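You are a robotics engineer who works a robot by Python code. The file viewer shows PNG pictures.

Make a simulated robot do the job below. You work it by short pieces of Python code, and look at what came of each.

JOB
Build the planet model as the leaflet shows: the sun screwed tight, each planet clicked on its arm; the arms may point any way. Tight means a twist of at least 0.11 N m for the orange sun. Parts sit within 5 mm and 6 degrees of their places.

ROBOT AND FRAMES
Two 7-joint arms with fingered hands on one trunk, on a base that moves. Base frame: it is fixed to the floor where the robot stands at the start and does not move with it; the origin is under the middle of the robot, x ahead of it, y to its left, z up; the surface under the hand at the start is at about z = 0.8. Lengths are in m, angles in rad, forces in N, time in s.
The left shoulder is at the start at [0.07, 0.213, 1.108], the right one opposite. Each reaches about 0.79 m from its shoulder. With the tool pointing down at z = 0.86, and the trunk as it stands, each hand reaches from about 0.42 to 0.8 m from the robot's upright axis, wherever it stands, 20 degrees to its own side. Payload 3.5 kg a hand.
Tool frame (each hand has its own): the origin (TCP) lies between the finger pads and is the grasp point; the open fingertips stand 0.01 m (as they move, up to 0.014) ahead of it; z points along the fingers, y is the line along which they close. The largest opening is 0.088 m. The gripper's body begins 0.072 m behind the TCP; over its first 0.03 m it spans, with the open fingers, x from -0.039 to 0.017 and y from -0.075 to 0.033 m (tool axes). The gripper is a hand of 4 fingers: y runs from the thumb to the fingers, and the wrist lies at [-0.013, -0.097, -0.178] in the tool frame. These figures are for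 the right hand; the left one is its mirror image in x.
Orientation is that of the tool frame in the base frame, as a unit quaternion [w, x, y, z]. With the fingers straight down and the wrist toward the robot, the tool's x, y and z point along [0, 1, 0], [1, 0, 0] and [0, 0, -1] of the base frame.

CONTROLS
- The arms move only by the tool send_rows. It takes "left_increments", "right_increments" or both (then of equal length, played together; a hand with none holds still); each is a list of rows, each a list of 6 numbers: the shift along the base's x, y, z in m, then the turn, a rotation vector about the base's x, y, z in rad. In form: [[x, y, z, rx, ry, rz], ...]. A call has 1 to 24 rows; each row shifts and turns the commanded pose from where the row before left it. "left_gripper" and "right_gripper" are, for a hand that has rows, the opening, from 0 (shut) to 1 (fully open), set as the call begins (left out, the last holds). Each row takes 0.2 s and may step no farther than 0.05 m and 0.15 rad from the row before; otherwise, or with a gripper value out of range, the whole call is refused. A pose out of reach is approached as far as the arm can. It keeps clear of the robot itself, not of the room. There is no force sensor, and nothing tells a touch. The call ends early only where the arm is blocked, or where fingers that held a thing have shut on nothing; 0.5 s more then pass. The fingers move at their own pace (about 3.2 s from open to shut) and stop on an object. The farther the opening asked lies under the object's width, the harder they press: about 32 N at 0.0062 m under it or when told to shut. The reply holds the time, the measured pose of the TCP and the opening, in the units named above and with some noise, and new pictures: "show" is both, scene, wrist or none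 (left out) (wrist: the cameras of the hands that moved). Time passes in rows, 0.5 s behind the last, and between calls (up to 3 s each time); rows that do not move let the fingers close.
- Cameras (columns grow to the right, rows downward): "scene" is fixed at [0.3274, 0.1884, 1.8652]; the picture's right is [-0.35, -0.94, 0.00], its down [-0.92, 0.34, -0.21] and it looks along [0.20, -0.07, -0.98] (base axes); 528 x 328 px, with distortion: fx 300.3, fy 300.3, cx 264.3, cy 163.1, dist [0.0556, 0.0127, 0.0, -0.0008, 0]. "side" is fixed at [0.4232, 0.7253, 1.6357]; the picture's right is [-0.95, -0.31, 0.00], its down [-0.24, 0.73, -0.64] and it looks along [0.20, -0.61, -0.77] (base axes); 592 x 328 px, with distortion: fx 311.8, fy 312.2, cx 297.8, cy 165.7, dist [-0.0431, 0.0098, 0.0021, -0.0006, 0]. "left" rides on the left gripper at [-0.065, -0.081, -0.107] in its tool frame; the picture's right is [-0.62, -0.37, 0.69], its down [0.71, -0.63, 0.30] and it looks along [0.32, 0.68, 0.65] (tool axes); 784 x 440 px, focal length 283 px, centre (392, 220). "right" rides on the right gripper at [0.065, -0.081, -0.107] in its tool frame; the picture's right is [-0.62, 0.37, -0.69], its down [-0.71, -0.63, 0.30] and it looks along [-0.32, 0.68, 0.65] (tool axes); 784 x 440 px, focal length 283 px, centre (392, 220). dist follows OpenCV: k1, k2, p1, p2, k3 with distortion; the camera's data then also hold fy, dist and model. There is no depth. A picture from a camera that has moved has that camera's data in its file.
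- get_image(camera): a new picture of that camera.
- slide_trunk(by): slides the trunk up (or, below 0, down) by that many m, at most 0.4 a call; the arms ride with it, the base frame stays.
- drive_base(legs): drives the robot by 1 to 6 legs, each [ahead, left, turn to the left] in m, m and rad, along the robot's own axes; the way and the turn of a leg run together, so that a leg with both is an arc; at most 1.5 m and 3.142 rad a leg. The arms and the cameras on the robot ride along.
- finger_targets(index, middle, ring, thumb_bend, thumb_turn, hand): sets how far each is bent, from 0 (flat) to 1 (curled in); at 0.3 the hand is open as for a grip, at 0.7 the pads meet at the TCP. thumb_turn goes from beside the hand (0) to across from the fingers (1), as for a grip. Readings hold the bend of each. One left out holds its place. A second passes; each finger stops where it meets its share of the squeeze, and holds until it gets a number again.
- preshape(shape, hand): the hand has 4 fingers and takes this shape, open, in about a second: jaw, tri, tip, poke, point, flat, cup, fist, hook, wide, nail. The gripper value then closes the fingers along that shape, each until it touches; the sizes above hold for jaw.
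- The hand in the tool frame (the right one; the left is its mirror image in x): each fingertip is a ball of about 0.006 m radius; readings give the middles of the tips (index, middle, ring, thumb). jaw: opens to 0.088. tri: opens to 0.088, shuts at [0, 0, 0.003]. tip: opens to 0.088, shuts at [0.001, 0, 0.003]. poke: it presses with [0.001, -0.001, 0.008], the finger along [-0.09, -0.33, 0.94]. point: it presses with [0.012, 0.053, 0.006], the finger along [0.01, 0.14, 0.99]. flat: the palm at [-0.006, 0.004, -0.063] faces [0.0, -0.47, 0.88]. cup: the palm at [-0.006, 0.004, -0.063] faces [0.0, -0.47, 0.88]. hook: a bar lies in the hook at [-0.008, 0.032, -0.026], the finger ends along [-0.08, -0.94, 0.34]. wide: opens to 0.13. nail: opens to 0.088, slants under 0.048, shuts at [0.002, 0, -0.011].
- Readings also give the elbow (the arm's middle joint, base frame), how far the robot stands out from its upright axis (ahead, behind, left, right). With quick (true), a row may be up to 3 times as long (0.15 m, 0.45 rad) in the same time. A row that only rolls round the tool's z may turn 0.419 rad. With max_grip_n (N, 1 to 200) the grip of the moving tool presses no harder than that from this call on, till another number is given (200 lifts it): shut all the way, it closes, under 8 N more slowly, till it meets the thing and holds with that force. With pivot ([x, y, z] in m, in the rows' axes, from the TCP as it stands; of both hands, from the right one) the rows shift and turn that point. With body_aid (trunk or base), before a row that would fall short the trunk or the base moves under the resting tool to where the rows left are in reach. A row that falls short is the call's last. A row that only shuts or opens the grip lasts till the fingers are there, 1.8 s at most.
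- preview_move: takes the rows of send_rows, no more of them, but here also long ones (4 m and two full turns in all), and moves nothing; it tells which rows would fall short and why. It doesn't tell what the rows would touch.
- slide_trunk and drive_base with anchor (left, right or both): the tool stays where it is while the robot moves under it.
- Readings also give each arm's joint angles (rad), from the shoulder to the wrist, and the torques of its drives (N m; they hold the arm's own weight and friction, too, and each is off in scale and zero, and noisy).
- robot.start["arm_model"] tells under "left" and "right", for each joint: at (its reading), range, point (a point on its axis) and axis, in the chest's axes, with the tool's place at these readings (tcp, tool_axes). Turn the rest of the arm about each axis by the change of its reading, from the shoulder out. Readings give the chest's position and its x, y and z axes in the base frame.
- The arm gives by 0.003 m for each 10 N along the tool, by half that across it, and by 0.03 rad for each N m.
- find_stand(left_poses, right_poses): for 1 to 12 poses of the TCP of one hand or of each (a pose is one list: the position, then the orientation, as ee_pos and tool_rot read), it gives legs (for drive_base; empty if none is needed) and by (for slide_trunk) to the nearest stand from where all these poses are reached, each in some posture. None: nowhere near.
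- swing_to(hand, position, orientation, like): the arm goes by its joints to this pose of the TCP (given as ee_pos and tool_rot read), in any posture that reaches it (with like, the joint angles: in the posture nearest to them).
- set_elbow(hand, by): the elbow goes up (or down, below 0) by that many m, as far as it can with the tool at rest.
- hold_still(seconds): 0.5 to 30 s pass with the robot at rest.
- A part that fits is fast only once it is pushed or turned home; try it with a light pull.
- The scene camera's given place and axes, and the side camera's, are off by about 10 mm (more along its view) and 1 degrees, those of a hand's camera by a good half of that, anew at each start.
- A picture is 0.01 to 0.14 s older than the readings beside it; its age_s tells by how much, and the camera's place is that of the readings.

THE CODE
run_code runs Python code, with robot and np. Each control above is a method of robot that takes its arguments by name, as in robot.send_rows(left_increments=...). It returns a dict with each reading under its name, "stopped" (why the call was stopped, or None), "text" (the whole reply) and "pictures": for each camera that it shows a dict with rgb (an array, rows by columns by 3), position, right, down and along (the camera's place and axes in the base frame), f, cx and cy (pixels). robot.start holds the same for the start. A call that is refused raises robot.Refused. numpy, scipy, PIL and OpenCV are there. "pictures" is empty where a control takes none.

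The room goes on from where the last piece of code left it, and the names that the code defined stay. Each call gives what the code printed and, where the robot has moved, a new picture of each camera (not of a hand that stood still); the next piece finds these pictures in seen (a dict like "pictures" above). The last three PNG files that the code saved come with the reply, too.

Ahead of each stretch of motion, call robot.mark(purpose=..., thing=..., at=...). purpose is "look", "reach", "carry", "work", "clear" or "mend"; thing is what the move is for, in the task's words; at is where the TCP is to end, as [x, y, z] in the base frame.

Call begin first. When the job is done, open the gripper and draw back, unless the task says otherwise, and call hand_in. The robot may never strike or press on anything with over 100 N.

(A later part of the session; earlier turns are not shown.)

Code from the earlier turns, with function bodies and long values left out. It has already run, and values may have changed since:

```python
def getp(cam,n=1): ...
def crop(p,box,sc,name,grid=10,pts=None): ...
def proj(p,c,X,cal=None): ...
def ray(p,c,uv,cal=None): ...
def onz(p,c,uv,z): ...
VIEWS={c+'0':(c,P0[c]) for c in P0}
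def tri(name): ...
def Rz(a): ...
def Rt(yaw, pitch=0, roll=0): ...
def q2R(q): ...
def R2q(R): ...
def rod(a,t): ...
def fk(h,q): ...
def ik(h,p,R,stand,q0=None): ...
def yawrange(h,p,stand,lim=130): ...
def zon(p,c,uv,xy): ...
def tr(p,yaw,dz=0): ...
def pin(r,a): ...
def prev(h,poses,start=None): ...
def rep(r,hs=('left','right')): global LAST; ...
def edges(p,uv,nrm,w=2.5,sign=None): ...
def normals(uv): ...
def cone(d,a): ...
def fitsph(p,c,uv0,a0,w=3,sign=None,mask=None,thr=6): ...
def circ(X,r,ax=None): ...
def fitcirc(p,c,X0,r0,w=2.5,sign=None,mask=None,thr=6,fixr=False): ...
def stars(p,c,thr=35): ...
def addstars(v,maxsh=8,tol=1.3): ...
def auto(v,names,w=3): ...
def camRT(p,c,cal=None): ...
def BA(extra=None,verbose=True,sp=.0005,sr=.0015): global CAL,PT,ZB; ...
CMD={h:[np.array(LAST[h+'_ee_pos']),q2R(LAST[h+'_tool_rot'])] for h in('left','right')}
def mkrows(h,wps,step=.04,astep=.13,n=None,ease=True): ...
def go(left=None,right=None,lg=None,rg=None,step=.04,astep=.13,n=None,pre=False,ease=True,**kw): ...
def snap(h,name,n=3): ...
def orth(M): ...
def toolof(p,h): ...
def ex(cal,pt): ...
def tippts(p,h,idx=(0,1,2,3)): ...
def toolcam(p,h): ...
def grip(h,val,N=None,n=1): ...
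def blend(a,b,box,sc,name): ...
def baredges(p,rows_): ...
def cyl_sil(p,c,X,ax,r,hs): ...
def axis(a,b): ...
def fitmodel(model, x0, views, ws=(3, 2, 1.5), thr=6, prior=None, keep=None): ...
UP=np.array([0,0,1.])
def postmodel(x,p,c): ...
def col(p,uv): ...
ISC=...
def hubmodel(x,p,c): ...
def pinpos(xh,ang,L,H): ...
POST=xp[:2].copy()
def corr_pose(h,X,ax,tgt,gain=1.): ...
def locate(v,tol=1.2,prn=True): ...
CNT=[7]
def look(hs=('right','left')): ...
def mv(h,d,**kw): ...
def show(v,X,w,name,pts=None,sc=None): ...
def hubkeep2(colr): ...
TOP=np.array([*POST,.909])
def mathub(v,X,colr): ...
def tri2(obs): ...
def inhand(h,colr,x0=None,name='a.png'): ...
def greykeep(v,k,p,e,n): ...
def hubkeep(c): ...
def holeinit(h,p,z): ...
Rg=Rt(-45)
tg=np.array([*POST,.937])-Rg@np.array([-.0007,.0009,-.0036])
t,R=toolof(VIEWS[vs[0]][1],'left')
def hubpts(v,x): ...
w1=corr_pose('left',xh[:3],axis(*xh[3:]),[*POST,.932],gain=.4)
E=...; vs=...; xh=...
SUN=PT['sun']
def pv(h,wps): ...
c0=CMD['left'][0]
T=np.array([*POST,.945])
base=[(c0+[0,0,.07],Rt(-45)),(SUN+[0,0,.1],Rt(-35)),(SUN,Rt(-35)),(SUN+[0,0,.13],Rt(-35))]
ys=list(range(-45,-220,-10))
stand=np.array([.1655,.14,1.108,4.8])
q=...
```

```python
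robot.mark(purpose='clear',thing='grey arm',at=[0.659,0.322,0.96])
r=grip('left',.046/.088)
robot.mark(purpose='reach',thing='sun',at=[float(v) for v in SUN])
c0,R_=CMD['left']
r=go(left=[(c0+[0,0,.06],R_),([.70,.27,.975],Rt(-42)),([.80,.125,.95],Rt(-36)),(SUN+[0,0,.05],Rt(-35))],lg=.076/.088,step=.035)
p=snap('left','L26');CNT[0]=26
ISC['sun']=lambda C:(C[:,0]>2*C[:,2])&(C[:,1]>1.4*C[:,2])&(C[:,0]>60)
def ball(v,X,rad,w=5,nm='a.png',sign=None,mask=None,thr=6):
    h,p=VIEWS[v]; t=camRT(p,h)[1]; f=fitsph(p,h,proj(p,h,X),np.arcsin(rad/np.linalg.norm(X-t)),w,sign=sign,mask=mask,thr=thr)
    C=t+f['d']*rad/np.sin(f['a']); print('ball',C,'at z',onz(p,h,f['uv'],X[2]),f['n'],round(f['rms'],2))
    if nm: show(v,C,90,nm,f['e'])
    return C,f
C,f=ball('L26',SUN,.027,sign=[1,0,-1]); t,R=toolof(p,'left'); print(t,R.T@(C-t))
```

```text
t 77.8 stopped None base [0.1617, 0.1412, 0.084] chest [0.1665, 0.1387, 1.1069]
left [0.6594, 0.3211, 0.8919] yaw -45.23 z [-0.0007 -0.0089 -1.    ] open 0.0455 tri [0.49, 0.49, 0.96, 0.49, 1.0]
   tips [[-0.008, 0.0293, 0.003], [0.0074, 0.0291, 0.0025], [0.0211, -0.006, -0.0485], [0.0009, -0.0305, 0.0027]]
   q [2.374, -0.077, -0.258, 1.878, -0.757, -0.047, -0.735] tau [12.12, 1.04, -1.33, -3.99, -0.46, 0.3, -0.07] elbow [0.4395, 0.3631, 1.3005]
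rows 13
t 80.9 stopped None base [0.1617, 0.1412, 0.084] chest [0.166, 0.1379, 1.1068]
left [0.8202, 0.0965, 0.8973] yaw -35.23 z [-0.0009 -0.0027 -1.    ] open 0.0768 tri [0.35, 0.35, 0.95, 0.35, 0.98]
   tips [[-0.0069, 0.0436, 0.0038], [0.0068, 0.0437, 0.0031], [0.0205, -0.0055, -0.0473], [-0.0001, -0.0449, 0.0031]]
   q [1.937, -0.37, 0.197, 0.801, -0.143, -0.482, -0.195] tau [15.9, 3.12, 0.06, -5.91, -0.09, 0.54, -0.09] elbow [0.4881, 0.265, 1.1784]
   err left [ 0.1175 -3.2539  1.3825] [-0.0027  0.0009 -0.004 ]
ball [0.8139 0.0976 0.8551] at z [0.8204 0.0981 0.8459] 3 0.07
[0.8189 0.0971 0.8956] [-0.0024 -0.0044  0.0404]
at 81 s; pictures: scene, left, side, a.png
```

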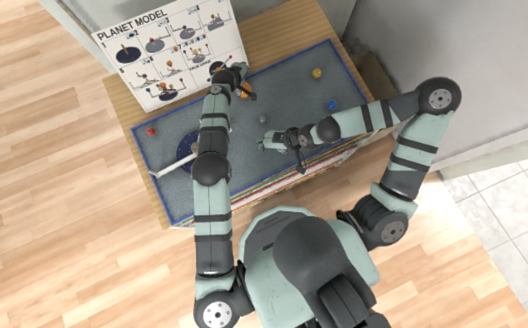

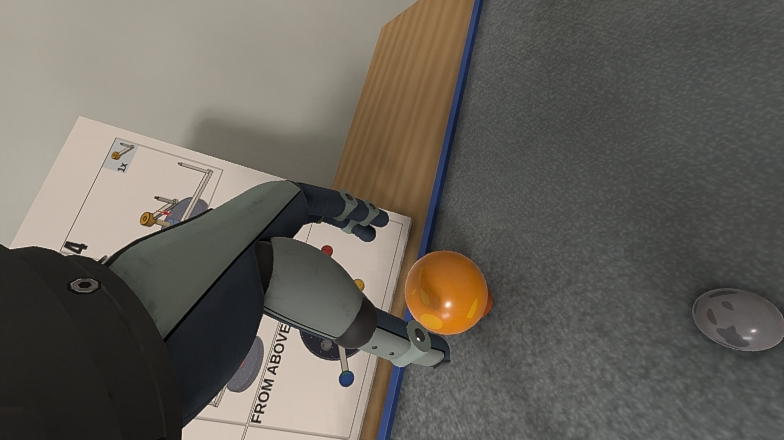

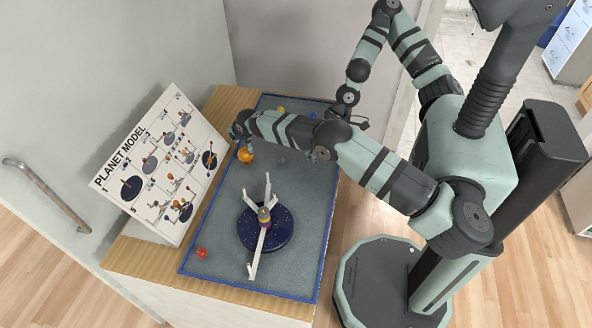

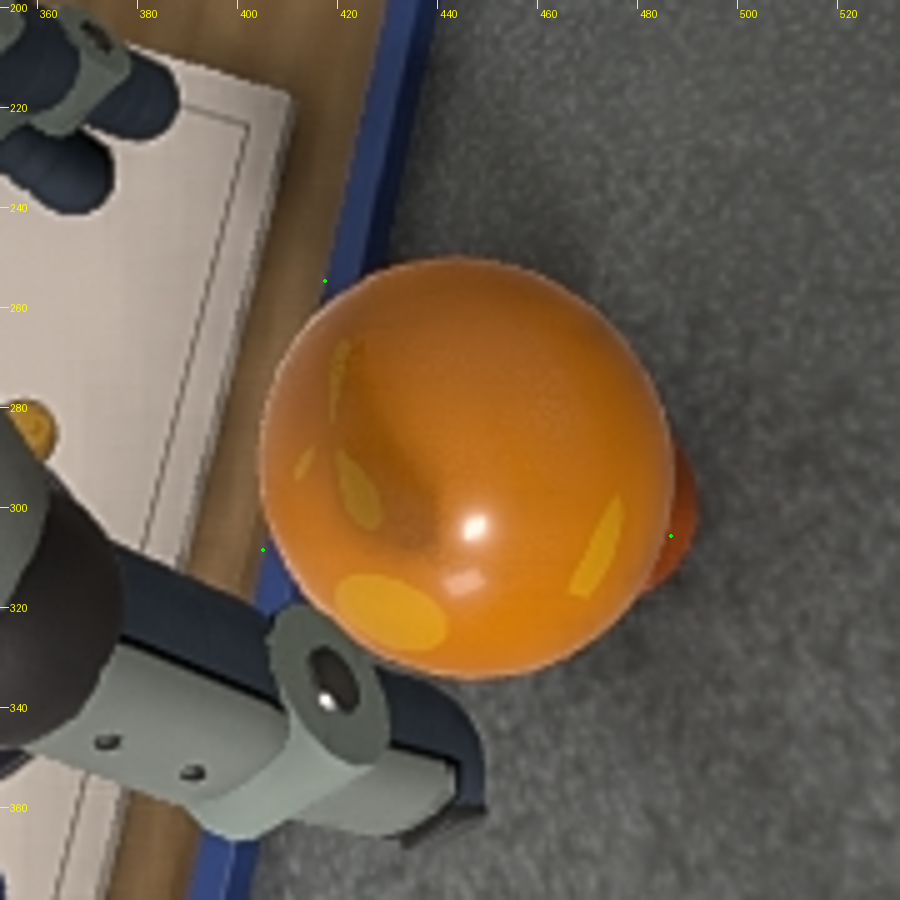

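```python
SG={'sun':[-1,0,1],'ypl':[-.7,-.5,1.2],'bpl':[1,.2,-1.2],'rpl':[-1.2,.6,.6],'gpl':None}
C,f=ball('L26',SUN,.027,sign=SG['sun']); print(t,R.T@(C-t))
if f['n']>50:
    Rg=CMD['left'][1]; dd=(C-t)-Rg@np.array([0,.0005,.0015]); c0=CMD['left'][0]
    r=go(left=[(c0+dd*[1,1,.3],Rg),(c0+dd,Rg)],step=.014)
    def inball(h,key,rad,X0=(0,0,.002),w=6,nm='a.png',mask=None):
        p=snap(h,'tmp'); VIEWS['tq']=(h,toolcam(p,h)); return ball('tq',np.array(X0,float),rad,w,nm,sign=SG[key],mask=mask)
    C,f=inball('left','sun',.027)
```

```text
ball [0.8203 0.0987 0.8443] at z [0.8191 0.0986 0.8459] 59 0.12
[0.8189 0.0971 0.8956] [0.0022 0.0002 0.0513]
rows 6
t 82.6 stopped None base [0.1617, 0.1412, 0.084] chest [0.166, 0.1379, 1.1068]
left [0.8214, 0.098, 0.8445] yaw -35.23 z [-0.0009 -0.0027 -1.    ] open 0.0768 tri [0.35, 0.35, 0.95, 0.35, 0.98]
   tips [[-0.0069, 0.0436, 0.0038], [0.0068, 0.0437, 0.0031], [0.0205, -0.0055, -0.0473], [-0.0001, -0.0449, 0.0031]]
   q [1.806, -0.377, 0.162, 0.731, -0.133, -0.431, -0.225] tau [15.37, 1.94, -0.01, -6.43, 0.02, 0.35, -0.04] elbow [0.4961, 0.2679, 1.1405]
   err left [ 0.3347 -3.623  -1.6486] [-0.0027  0.0009 -0.004 ]
ball [-0.0004  0.0002  0.0008] at z [0.0003 0.0011 0.002 ] 33 0.13
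at 83 s; pictures: scene, left, side, a.png
```

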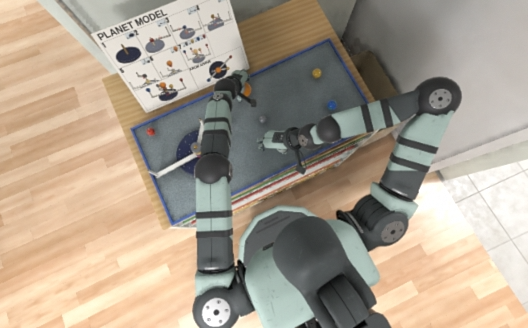

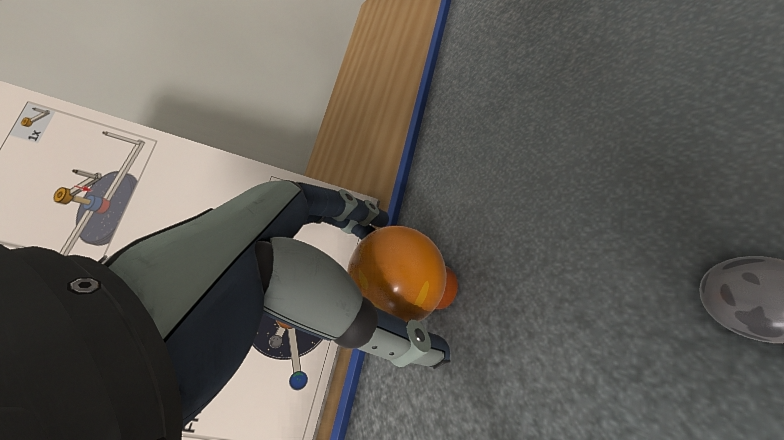

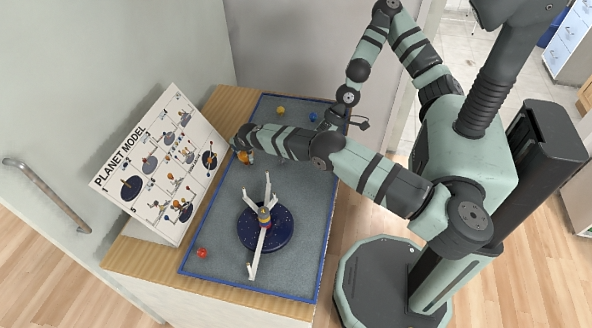

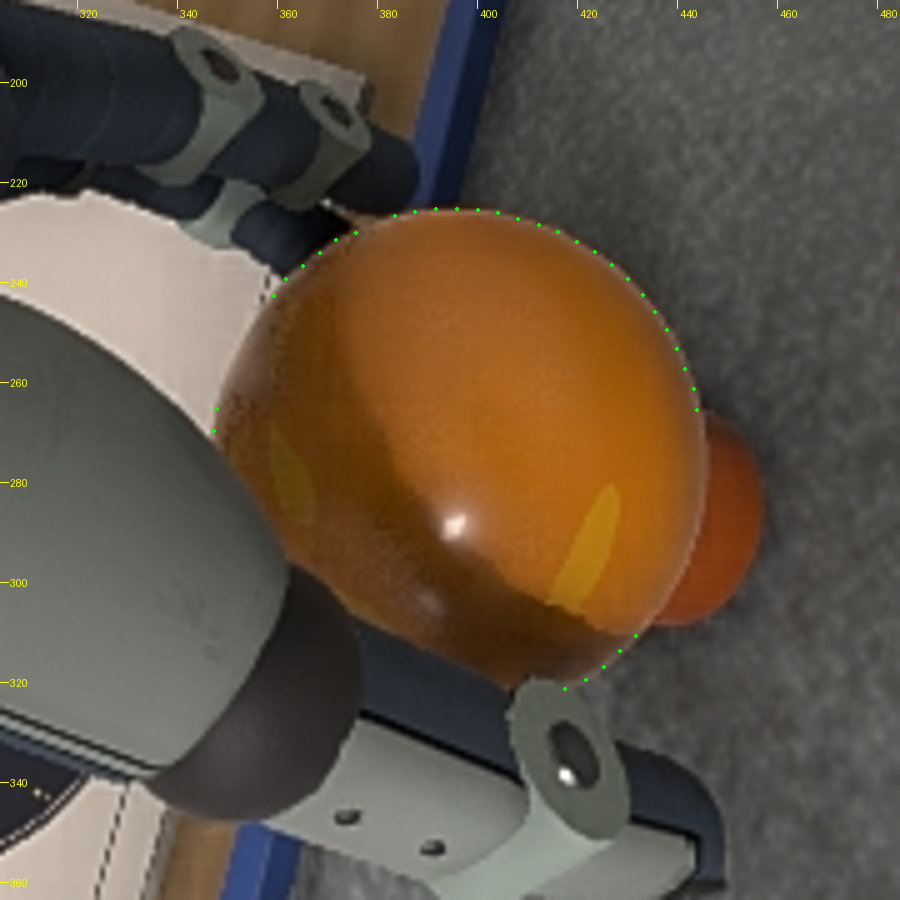

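```python
def sphsil(p,c,C,r):
    t=camRT(p,c)[1]; d=C-t; L=np.linalg.norm(d); return t+cone(d/L,np.arcsin(r/L))*np.sqrt(L*L-r*r)
def ballparts(C,ax,r,rc,hc,p,c,sg):
    Bm=C-hc*ax; hs=np.linspace(.001,hc-np.sqrt(r*r-rc*rc),12)
    return [(sphsil(p,c,C,r),sg,C),(circ(Bm+.0003*ax,rc-.0001,ax),sg,Bm)]+[(s,sg,Bm+np.outer(hs,ax)) for s in cyl_sil(p,c,Bm,ax,rc,hs)]
def ballkeep(state,isc=None):
    def keep(v,k,p,e,n):
        c=VIEWS[v][0]; C,r=state['C'],state['r']; t,D=ray(p,c,e); L=np.linalg.norm(C-t)
        ok=np.ones(len(e),bool) if isc is None else isc(col(p,e-2.2*n))&~isc(col(p,e+2.2*n))
        if k>0: ok&=np.arccos(D@((C-t)/L))>np.arcsin(r/L)+1.5/p['f']
        if k==1:
            dn=proj(p,c,C-.01*UP)-proj(p,c,C); ok&=n@dn>0
        return ok
    return keep
ISC['sun']=lambda C:(C[:,0]>2.2*C[:,2])&(C[:,0]>1.2*C[:,1])&(C[:,0]>50)
def flipcam(h,p):
    q=toolcam(p,h); F=np.diag([1,-1,-1.])
    for k in('position','right','down','along'): q[k]=F@q[k]
    VIEWS['tq']=(h,q)
flipcam('left',VIEWS['tmp'][1])
x,E=fitmodel(lambda x,p,c:ballparts(x[:3],UP,.027,x[3],x[4],p,c,SG['sun']),[0,0,-.001,.0135,.039],['tq'],keep=ballkeep(dict(C=np.array([0,0,-.001]),r=.027),ISC['sun']))
for v in ['L6','R6','R7','right0']:
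    Cc,f=ball(v,SUN,.027,3,None,SG['sun'])
    x,E=fitmodel(lambda x,p,c:ballparts(x[:3],UP,.027,x[3],x[4],p,c,SG['sun']),[*Cc,.0135,.039],[v],keep=ballkeep(dict(C=Cc,r=.027),ISC['sun']))
r=grip('left',0,10)
C,f=inball('left','sun',.027)
```

```text
fit n 60 med 0.09 x [-0.0006  0.0004 -0.      0.014   0.0403] sd [0.0002 0.0003 0.0004 0.0001 0.0003]
ball [0.8426 0.0812 0.8373] at z [0.8192 0.1008 0.8459] 60 0.12
fit n 113 med 0.11 x [0.8399 0.083  0.838  0.0138 0.0412] sd [0.0022 0.0018 0.0007 0.0002 0.0004]
ball [0.8269 0.0919 0.8398] at z [0.8192 0.0999 0.8459] 63 0.24
fit n 109 med 0.12 x [0.8256 0.0932 0.8405 0.0141 0.0402] sd [0.0009 0.0009 0.0007 0.0001 0.0003]
ball [0.8241 0.095  0.8435] at z [0.8207 0.0985 0.8459] 46 0.09
fit n 95 med 0.1 x [0.824  0.0952 0.8434 0.0139 0.0407] sd [0.0007 0.0008 0.0005 0.0001 0.0003]
ball [0.8274 0.1035 0.8389] at z [0.8207 0.1003 0.8459] 61 0.13
fit n 98 med 0.11 x [0.8269 0.1033 0.8394 0.0142 0.04  ] sd [0.0014 0.0007 0.0015 0.0002 0.0005]
t 85.6 stopped None base [0.1617, 0.1412, 0.084] chest [0.1661, 0.1379, 1.1068]
left [0.8197, 0.0994, 0.8458] yaw -35.08 z [ 0.0009 -0.0018 -1.    ] open 0.0419 tri [0.53, 0.54, 1.0, 0.5, 1.0]
   tips [[-0.007, 0.0251, 0.003], [0.0074, 0.0245, 0.0028], [0.0206, -0.0038, -0.0545], [0.0005, -0.0324, 0.002]]
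   q [1.819, -0.375, 0.164, 0.752, -0.134, -0.422, -0.223] tau [16.06, 2.72, 0.17, -6.14, -0.15, 0.49, -0.06] elbow [0.4941, 0.2663, 1.1455]
ball [0.0012 0.0029 0.0019] at z [0.0013 0.003  0.002 ] 34 0.31
at 86 s; pictures: scene, left, side, a.png
```

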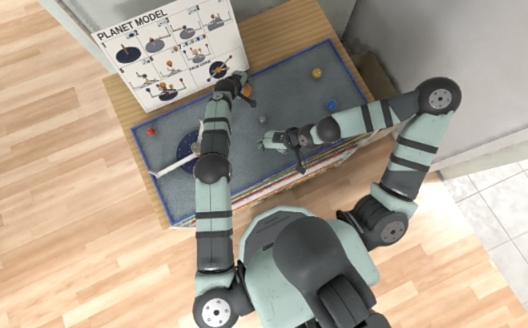

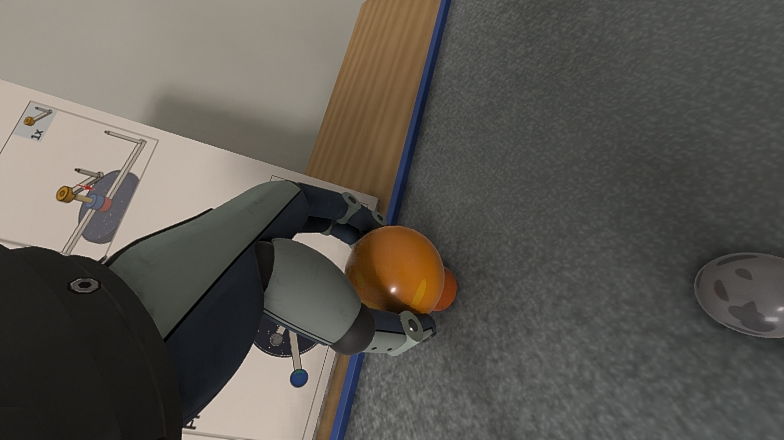

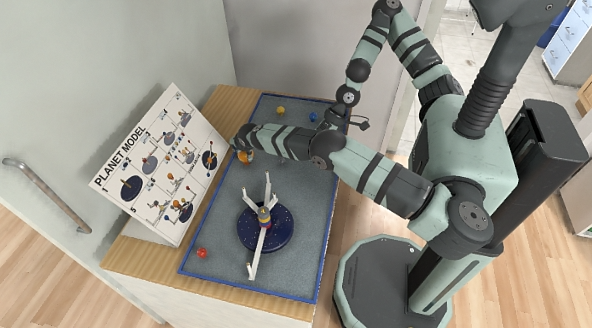

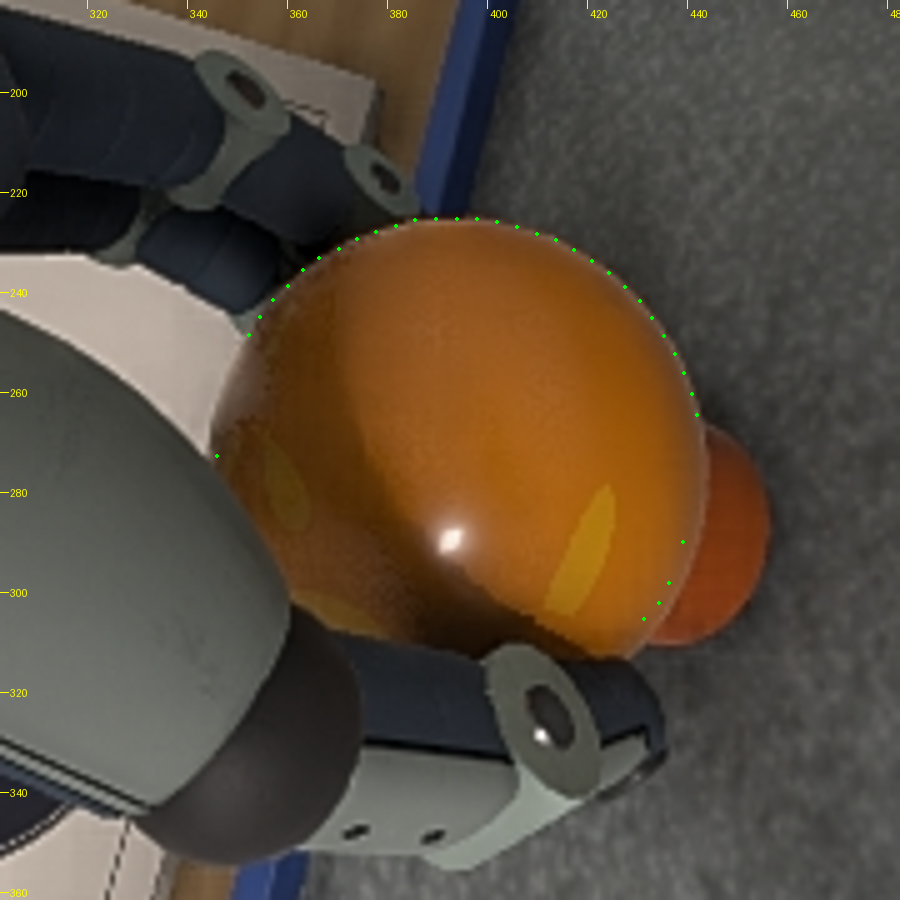

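```python
BALL={'sun':(.027,.014,.0395)}
def fitball(key,vs,C0,tilt=(0,0),ws=(4,2.5,1.5),prior=None,thr=5):
    r_,rc,hc=BALL[key]; st=dict(C=np.array(C0,float),r=r_)
    def model(x,p,c):
        st['C']=x[:3].copy(); return ballparts(x[:3],axis(x[3],x[4]),r_,rc,hc,p,c,None)
    x,E=fitmodel(model,[*C0,*tilt],vs,ws=ws,thr=thr,keep=ballkeep(st,ISC.get(key)),prior=prior or (lambda x:(x[3:]-tilt)/.1))
    print('  bottom',x[:3]-hc*axis(*x[3:])); return x,E
flipcam('left',VIEWS['tmp'][1]); xa,E=fitball('sun',['tq'],[0,-.001,0])
robot.mark(purpose='carry',thing='sun',at=[0.659,0.322,0.947])
r=mv('left',[0,0,.05],step=.02,ease=False)
flipcam('left',snap('left','tmp')); xb,E=fitball('sun',['tq'],xa[:3])
if np.linalg.norm(xb[:3]-xa[:3])<.002:
    Rg=Rt(75); tg=np.array([*POST,.958])-Rg@(xb[:3]*[1,-1,-1])
    r=go(left=[([.79,.135,.975],Rt(-18)),([.73,.225,.995],Rt(22)),([.672,.305,.985],Rt(66)),(tg+[0,0,.010],Rg),(tg,Rg)],step=.04,astep=.14)
    vs=look(['left','right']); t,R=toolof(VIEWS[vs[0]][1],'left')
    xs,E=fitball('sun',vs,t+R@(xb[:3]*[1,-1,-1]))
    show(vs[0],xs[:3],90,'a.png',E[vs[0]]);show(vs[1],xs[:3]-[0,0,.025],56,'b.png',E[vs[1]])
```

```text
fit n 65 med 0.12 x [-0.0009  0.0015  0.0024  0.0049 -0.0284] sd [0.0002 0.0005 0.0005 0.0031 0.0075]
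  bottom [-0.0011  0.0026 -0.0371]
rows 3
t 86.6 stopped None base [0.1617, 0.1412, 0.084] chest [0.1659, 0.1379, 1.1068]
left [0.8198, 0.1012, 0.8967] yaw -35.13 z [ 0.0009 -0.0018 -1.    ] open 0.0419 tri [0.53, 0.54, 1.0, 0.5, 1.0]
   tips [[-0.007, 0.0251, 0.003], [0.0074, 0.0245, 0.0028], [0.021, -0.0046, -0.0551], [0.0005, -0.0324, 0.002]]
   q [1.941, -0.363, 0.194, 0.808, -0.15, -0.478, -0.197] tau [15.51, 3.67, 0.23, -6.52, -0.13, 0.38, -0.05] elbow [0.4873, 0.271, 1.1814]
   err left [-1.2653 -0.423   0.5514] [-0.0018 -0.0009 -0.0022]
fit n 69 med 0.14 x [ 0.0004 -0.0014 -0.0003  0.0124 -0.0796] sd [0.0004 0.0009 0.0009 0.0042 0.0148]
  bottom [-0.0001  0.0018 -0.0397]
at 87 s; pictures: scene, left, side
```

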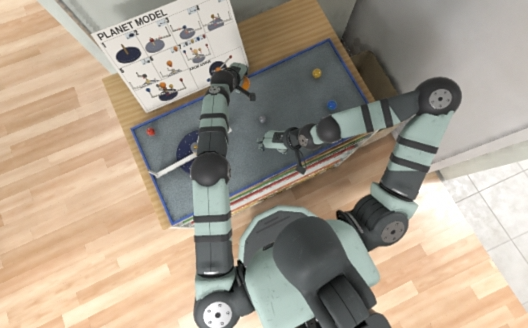

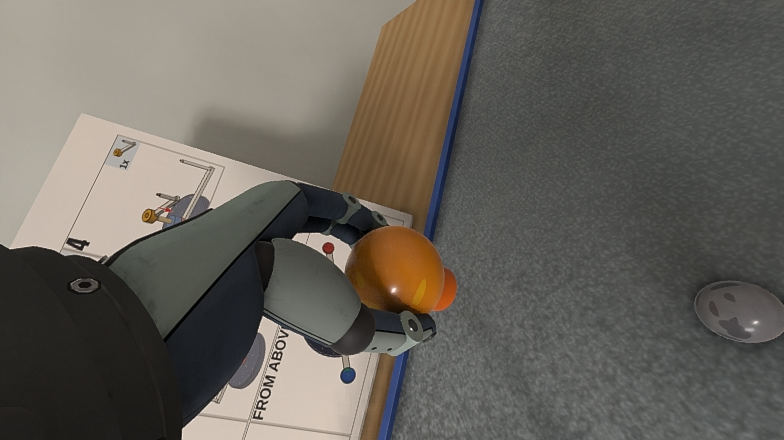

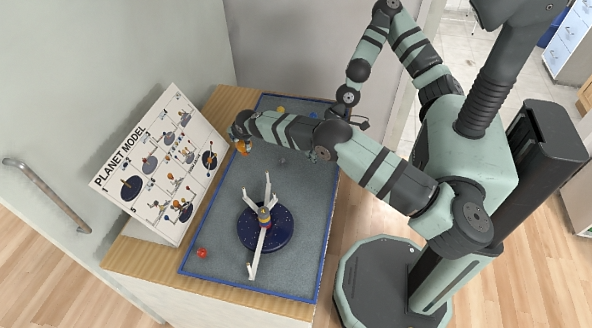

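```python
Rg=Rt(75); tg=np.array([*POST,.958])
r=go(left=[([.79,.135,.975],Rt(-18)),([.73,.225,.995],Rt(22)),([.672,.305,.985],Rt(66)),(tg+[0,0,.010],Rg),(tg,Rg)],step=.04,astep=.14)
vs=look(['left','right']); t,R=toolof(VIEWS[vs[0]][1],'left')
xs,E=fitball('sun',vs,t)
show(vs[0],xs[:3],90,'a.png',E[vs[0]]);show(vs[1],xs[:3]-[0,0,.025],56,'b.png',E[vs[1]])
```

```text
rows 17
t 90.5 stopped None base [0.1617, 0.1412, 0.084] chest [0.1657, 0.1381, 1.1066]
left [0.6586, 0.3211, 0.9602] yaw 75.18 z [-0.0015  0.0042 -1.    ] open 0.0419 tri [0.53, 0.54, 1.0, 0.5, 1.0]
   tips [[-0.007, 0.0251, 0.003], [0.0074, 0.0245, 0.0028], [0.021, -0.0046, -0.0551], [0.0005, -0.0324, 0.002]]
   q [2.429, -0.218, 0.559, 1.635, 1.108, -0.592, 1.049] tau [11.56, 4.19, 0.42, -4.23, 0.86, 0.36, -0.02] elbow [0.4248, 0.2945, 1.3074]
   err left [-0.409 -1.066  2.2  ] [0.0042 0.0015 0.0032]
L27 stars 29 matched 23 shift [-1.2108  3.4019]
  corr [ 0.0006 -0.0025 -0.0002  0.001   0.0004  0.0014] med 0.07334206151378453
R27 stars 18 matched 16 shift [0.4801 0.918 ]
  corr [-0.0002 -0.0009  0.0004  0.0002  0.      0.0003] med 0.07873289878123249
fit n 119 med 0.18 x [0.6611 0.3211 0.9621 0.0062 0.0301] sd [0.0001 0.0002 0.0001 0.0031 0.0053]
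  bottom [0.6609 0.3199 0.9226]
at 90 s; pictures: scene, left, side, a.png, b.png
```

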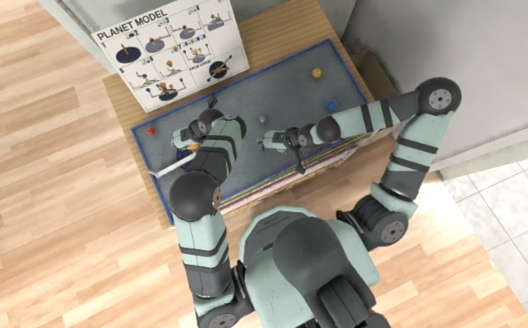

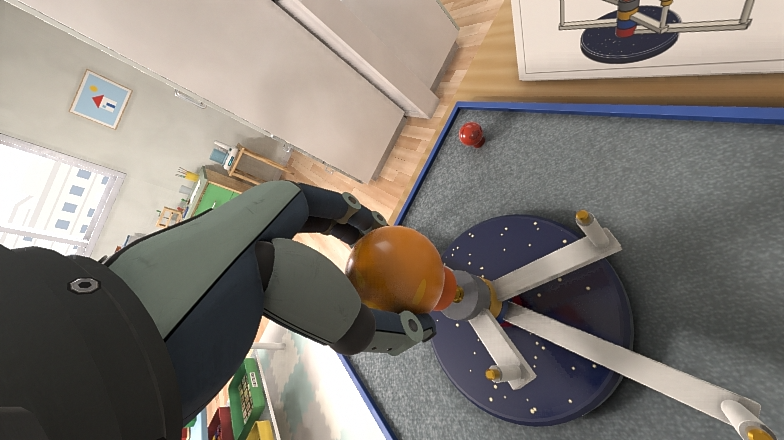

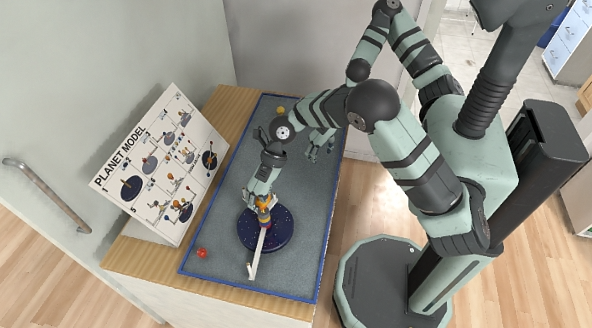

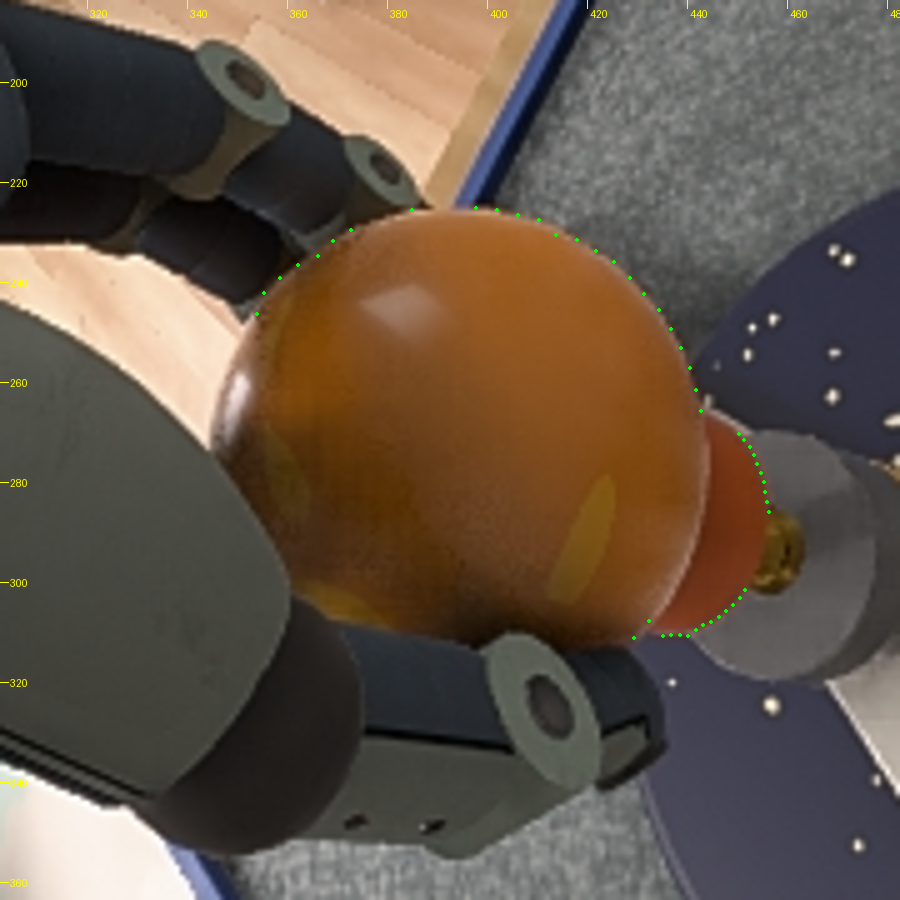

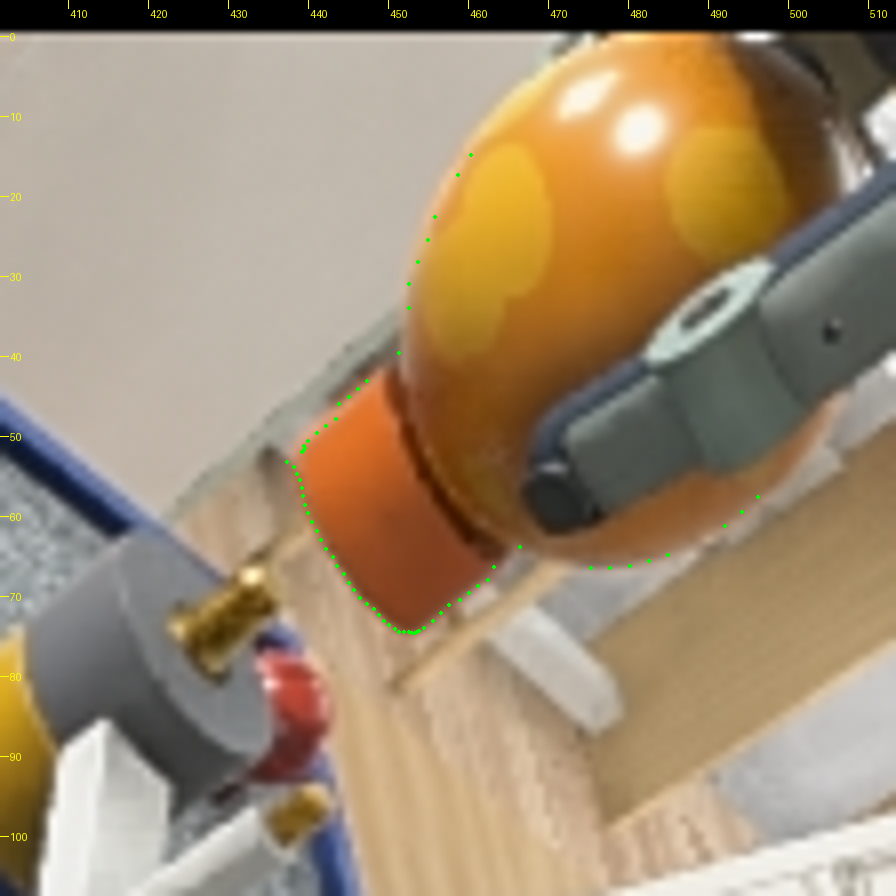

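```python
xg,E=fitmodel(hubmodel,[*POST,.897,0,0],vs,ws=(2,1.5),keep=hubkeep2('grey'),prior=lambda x:x[3:]/.002)
ax=axis(*xs[3:]); Bm=xs[:3]-.0395*ax
w1=corr_pose('left',Bm,ax,[*POST,.9115],gain=.7)
r=go(left=[w1],step=.005,ease=False)
vs=look(['left','right'])
xs,E=fitball('sun',vs,[*POST,.951])
show(vs[0],xs[:3],90,'a.png',list(E[vs[0]])+hubpts(vs[0],np.r_[POST,.897,0,0]));show(vs[1],xs[:3]-[0,0,.025],56,'b.png',list(E[vs[1]])+hubpts(vs[1],np.r_[POST,.897,0,0]))
```

```text
fit n 61 med 0.3 x [ 0.6589  0.3211  0.8981 -0.     -0.    ] sd [0.0001 0.0002 0.0002 0.0008 0.0008]
rows 3
t 91.6 stopped None base [0.1617, 0.1412, 0.084] chest [0.1656, 0.1382, 1.1066]
left [0.6554, 0.321, 0.9484] yaw 74.94 z [ 0.0026  0.0198 -0.9998] open 0.0419 tri [0.53, 0.54, 1.0, 0.5, 1.0]
   tips [[-0.007, 0.0251, 0.003], [0.0074, 0.0245, 0.0028], [0.021, -0.0046, -0.0551], [0.0005, -0.0324, 0.002]]
   q [2.409, -0.229, 0.56, 1.655, 1.108, -0.564, 1.08] tau [11.78, 4.23, 0.05, -4.52, 0.9, 0.25, -0.07] elbow [0.4314, 0.2907, 1.3015]
   err left [-1.6028 -2.7049  1.4832] [-0.0012  0.0017 -0.001 ]
L28 stars 32 matched 22 shift [0.8308 4.8125]
  corr [-0.0003 -0.0032  0.0014  0.0008  0.      0.0006] med 0.07603902857671585
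R28 stars 22 matched 18 shift [0.5693 1.0695]
  corr [-0.0003 -0.001   0.0006  0.0003 -0.0001  0.0002] med 0.11034333065466484
fit n 135 med 0.27 x [ 0.6583  0.3211  0.9507 -0.0018  0.0159] sd [0.0001 0.0002 0.0001 0.0031 0.0046]
  bottom [0.6584 0.3205 0.9112]
at 92 s; pictures: scene, left, side, a.png, b.png
```

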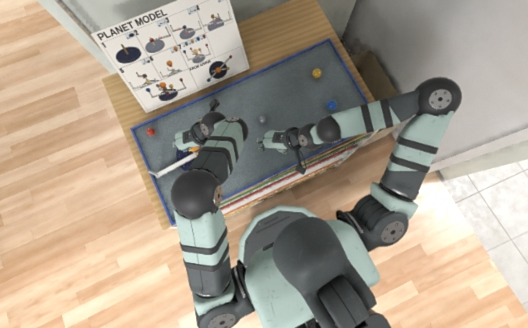

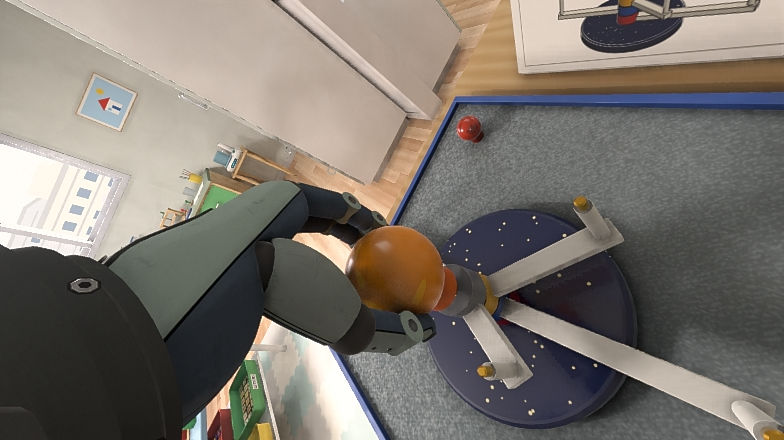

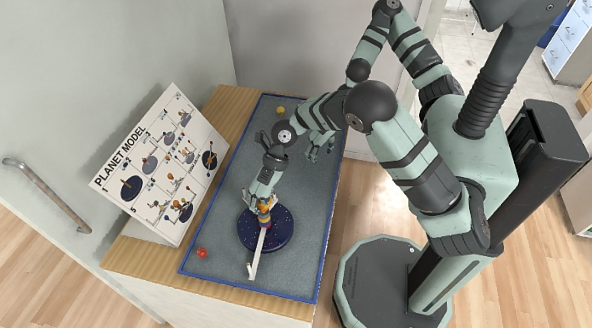

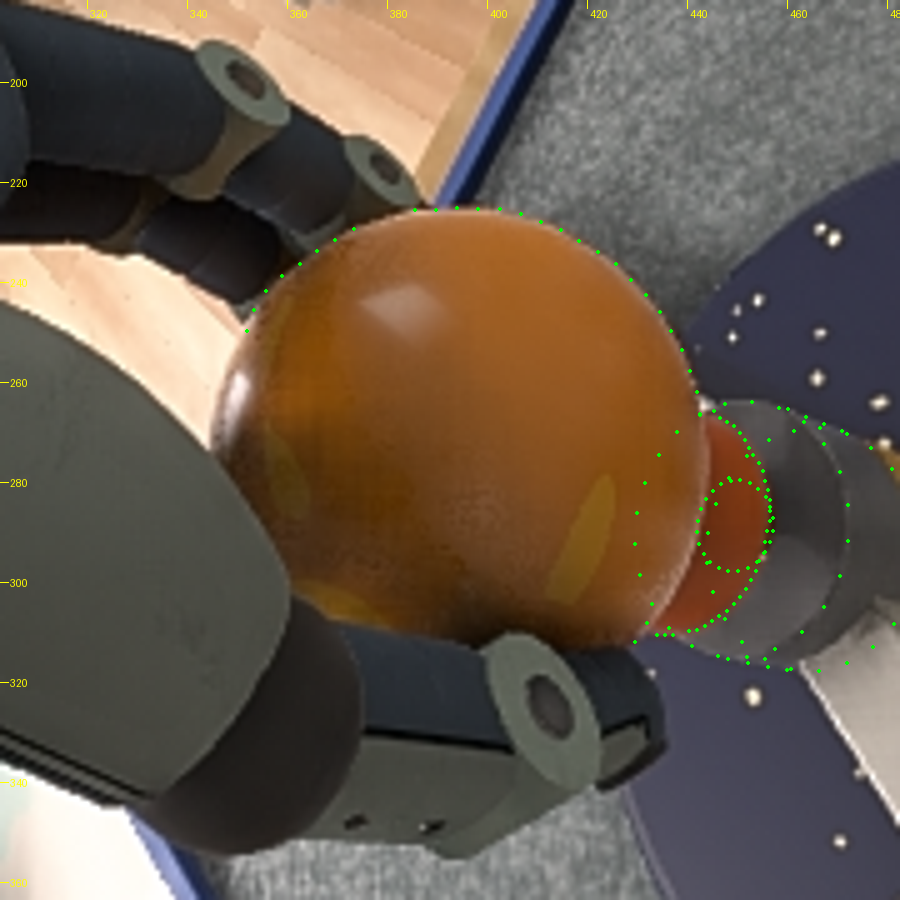

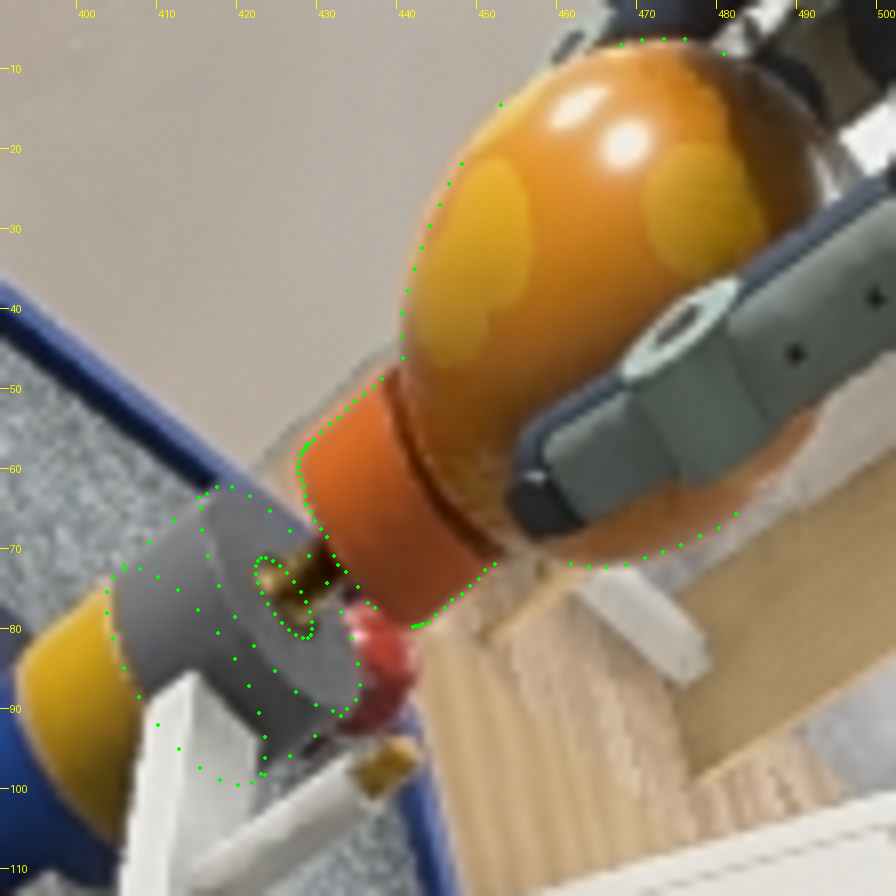

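```python
def sunlook(z,img=True):
    global vs,xs
    vs=look(['left','right']); xs,E=fitball('sun',vs,[*POST,z])
    if img: show(vs[0],xs[:3],90,'a.png',list(E[vs[0]]));show(vs[1],xs[:3]-[0,0,.025],56,'b.png',list(E[vs[1]]))
    return xs[:3]-.0395*axis(*xs[3:])
c0,R_=CMD['left']; c1=c0+[.0006,.0015,-.001]
r=go(left=[(c1,R_),(c1-[0,0,.0035],R_)],step=.0018,ease=False)
Bm=sunlook(.9465)
```

```text
rows 3
t 92.9 stopped None base [0.1617, 0.1412, 0.084] chest [0.1655, 0.1381, 1.1066]
left [0.6562, 0.323, 0.9431] yaw 74.94 z [ 0.0046  0.0196 -0.9998] open 0.0419 tri [0.53, 0.54, 1.0, 0.5, 1.0]
   tips [[-0.007, 0.0251, 0.003], [0.0074, 0.0245, 0.0028], [0.021, -0.0046, -0.0551], [0.0005, -0.0324, 0.002]]
   q [2.396, -0.225, 0.557, 1.656, 1.103, -0.55, 1.087] tau [11.91, 4.35, 0.28, -4.31, 0.92, 0.26, -0.06] elbow [0.4313, 0.2959, 1.3011]
   err left [-1.4028 -2.2049  0.6832] [-0.0015 -0.0003 -0.0011]
L29 stars 29 matched 23 shift [-0.9673  4.161 ]
  corr [ 0.001  -0.0028  0.0012  0.0006  0.0004  0.0005] med 0.05977899054423119
R29 stars 18 matched 16 shift [0.4399 0.8157]
  corr [-0.0003 -0.0009  0.0004  0.0002  0.      0.0003] med 0.09734720439996636
fit n 133 med 0.29 x [ 0.6588  0.3225  0.9459 -0.007   0.0142] sd [0.0001 0.0002 0.0001 0.0028 0.0055]
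  bottom [0.6591 0.3219 0.9064]
at 93 s; pictures: scene, left, side, a.png, b.png
```

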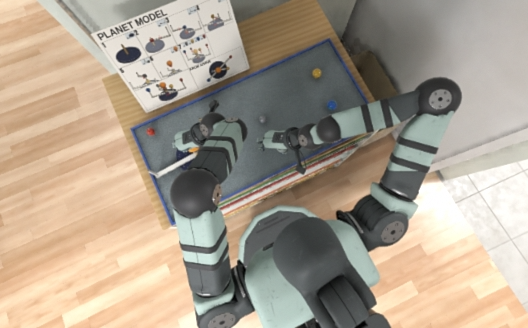

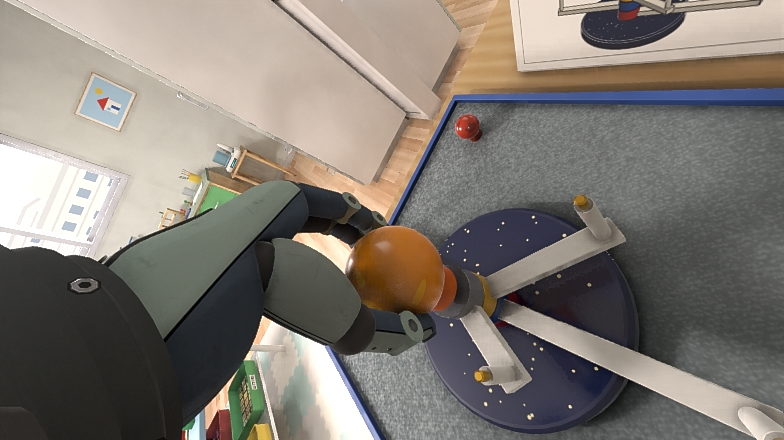

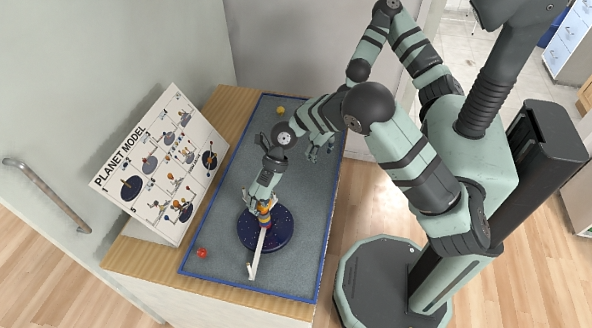

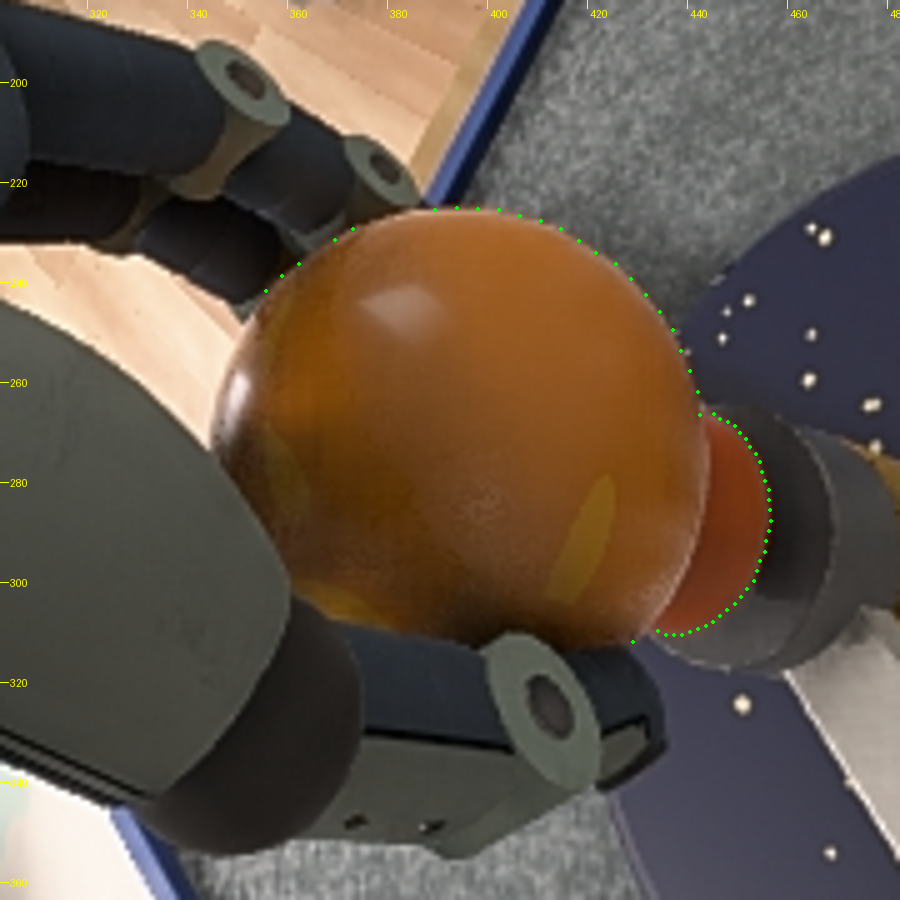

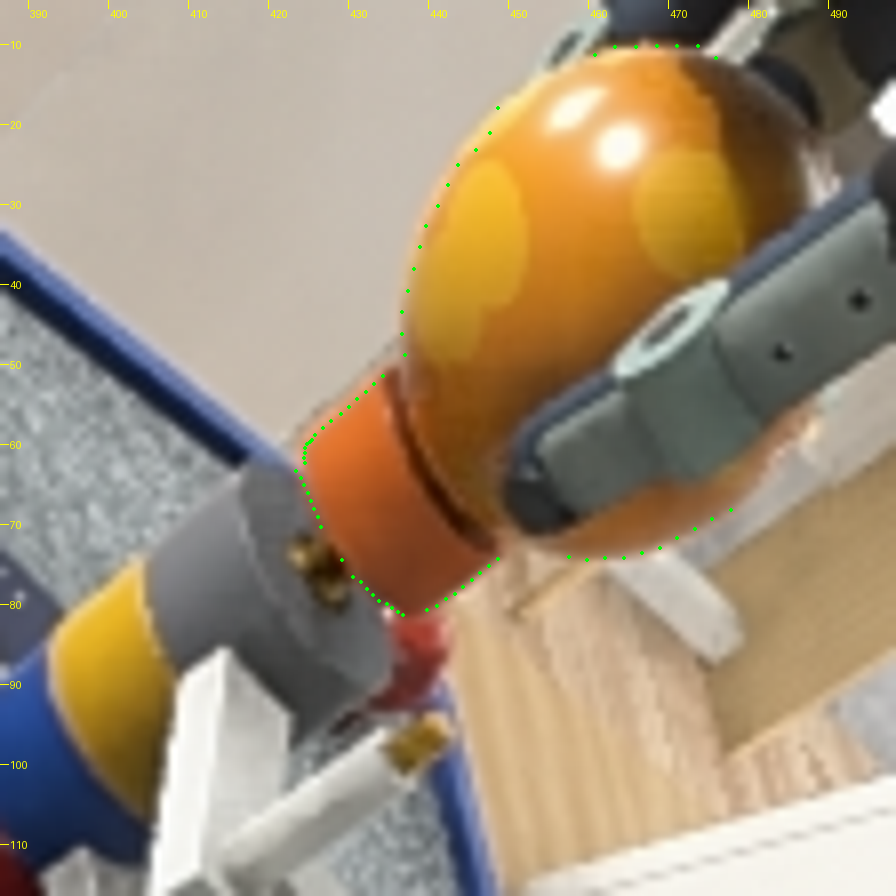

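```python
for i in range(4):
    z0=Bm[2]; r=mv('left',[0,0,-.0025],step=.0013,ease=False); Bm=sunlook(xs[2]-.0015)
    print('>>> moved',(Bm[2]-z0)*1000)
    if z0-Bm[2]<.0014: break
```

```text
rows 2
t 93.7 stopped None base [0.1617, 0.1412, 0.084] chest [0.1665, 0.1378, 1.1064]
left [0.6558, 0.3247, 0.9409] yaw 74.94 z [ 0.0026  0.0198 -0.9998] open 0.0407 tri [0.53, 0.55, 1.0, 0.49, 1.0]
   tips [[-0.007, 0.0251, 0.003], [0.0066, 0.0231, 0.0032], [0.0203, -0.0033, -0.0563], [0.0006, -0.0308, 0.0031]]
   q [2.388, -0.227, 0.555, 1.658, 1.103, -0.545, 1.093] tau [12.37, 4.29, -0.04, -4.92, 0.88, 0.58, 0.01] elbow [0.4314, 0.2954, 1.2989]
   err left [-1.8028 -0.5049  0.9832] [-0.0012  0.0017 -0.001 ]
L30 stars 31 matched 23 shift [0.6793 4.0374]
  corr [-0.0002 -0.0027  0.001   0.001   0.0004  0.0021] med 0.07061259650083684
R30 stars 18 matched 16 shift [0.5164 0.8159]
  corr [-0.0003 -0.001   0.0005  0.0002  0.      0.0003] med 0.10780554110971487
fit n 142 med 0.19 x [ 0.659   0.3223  0.9426 -0.0098  0.0086] sd [0.0001 0.0002 0.0001 0.0029 0.0043]
  bottom [0.6594 0.322  0.9031]
>>> moved -3.292274494195224
rows 2
t 94.1 stopped None base [0.1617, 0.1412, 0.084] chest [0.1649, 0.1377, 1.1075]
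left [0.6562, 0.3247, 0.9408] yaw 75.05 z [ 0.0017  0.028  -0.9996] open 0.0404 tri [0.53, 0.55, 1.0, 0.48, 1.0]
   tips [[-0.007, 0.0251, 0.003], [0.0065, 0.0225, 0.003], [0.0203, -0.0033, -0.0563], [0.0019, -0.031, 0.0031]]
   q [2.384, -0.236, 0.55, 1.651, 1.107, -0.546, 1.091] tau [11.62, 4.45, -0.23, -5.38, 0.67, 0.72, -0.01] elbow [0.4326, 0.2902, 1.2947]
   err left [-1.4028 -0.5049  3.3832] [0.007  0.0026 0.001 ]
L31 stars 31 matched 24 shift [0.0404 3.2384]
  corr [ 0.001  -0.0019  0.0018  0.0012  0.0007  0.002 ] med 0.0678312001031145
R31 stars 20 matched 17 shift [0.6379 0.985 ]
  corr [-0.0004 -0.001   0.0003  0.0004 -0.      0.0002] med 0.13265940725021608
fit n 142 med 0.26 x [ 0.6589  0.3227  0.9425 -0.0084  0.0196] sd [0.0001 0.0002 0.0001 0.0029 0.0045]
  bottom [0.6592 0.3219 0.903 ]
>>> moved -0.09447798064510238
at 94 s; pictures: scene, left, side, a.png, b.png
```

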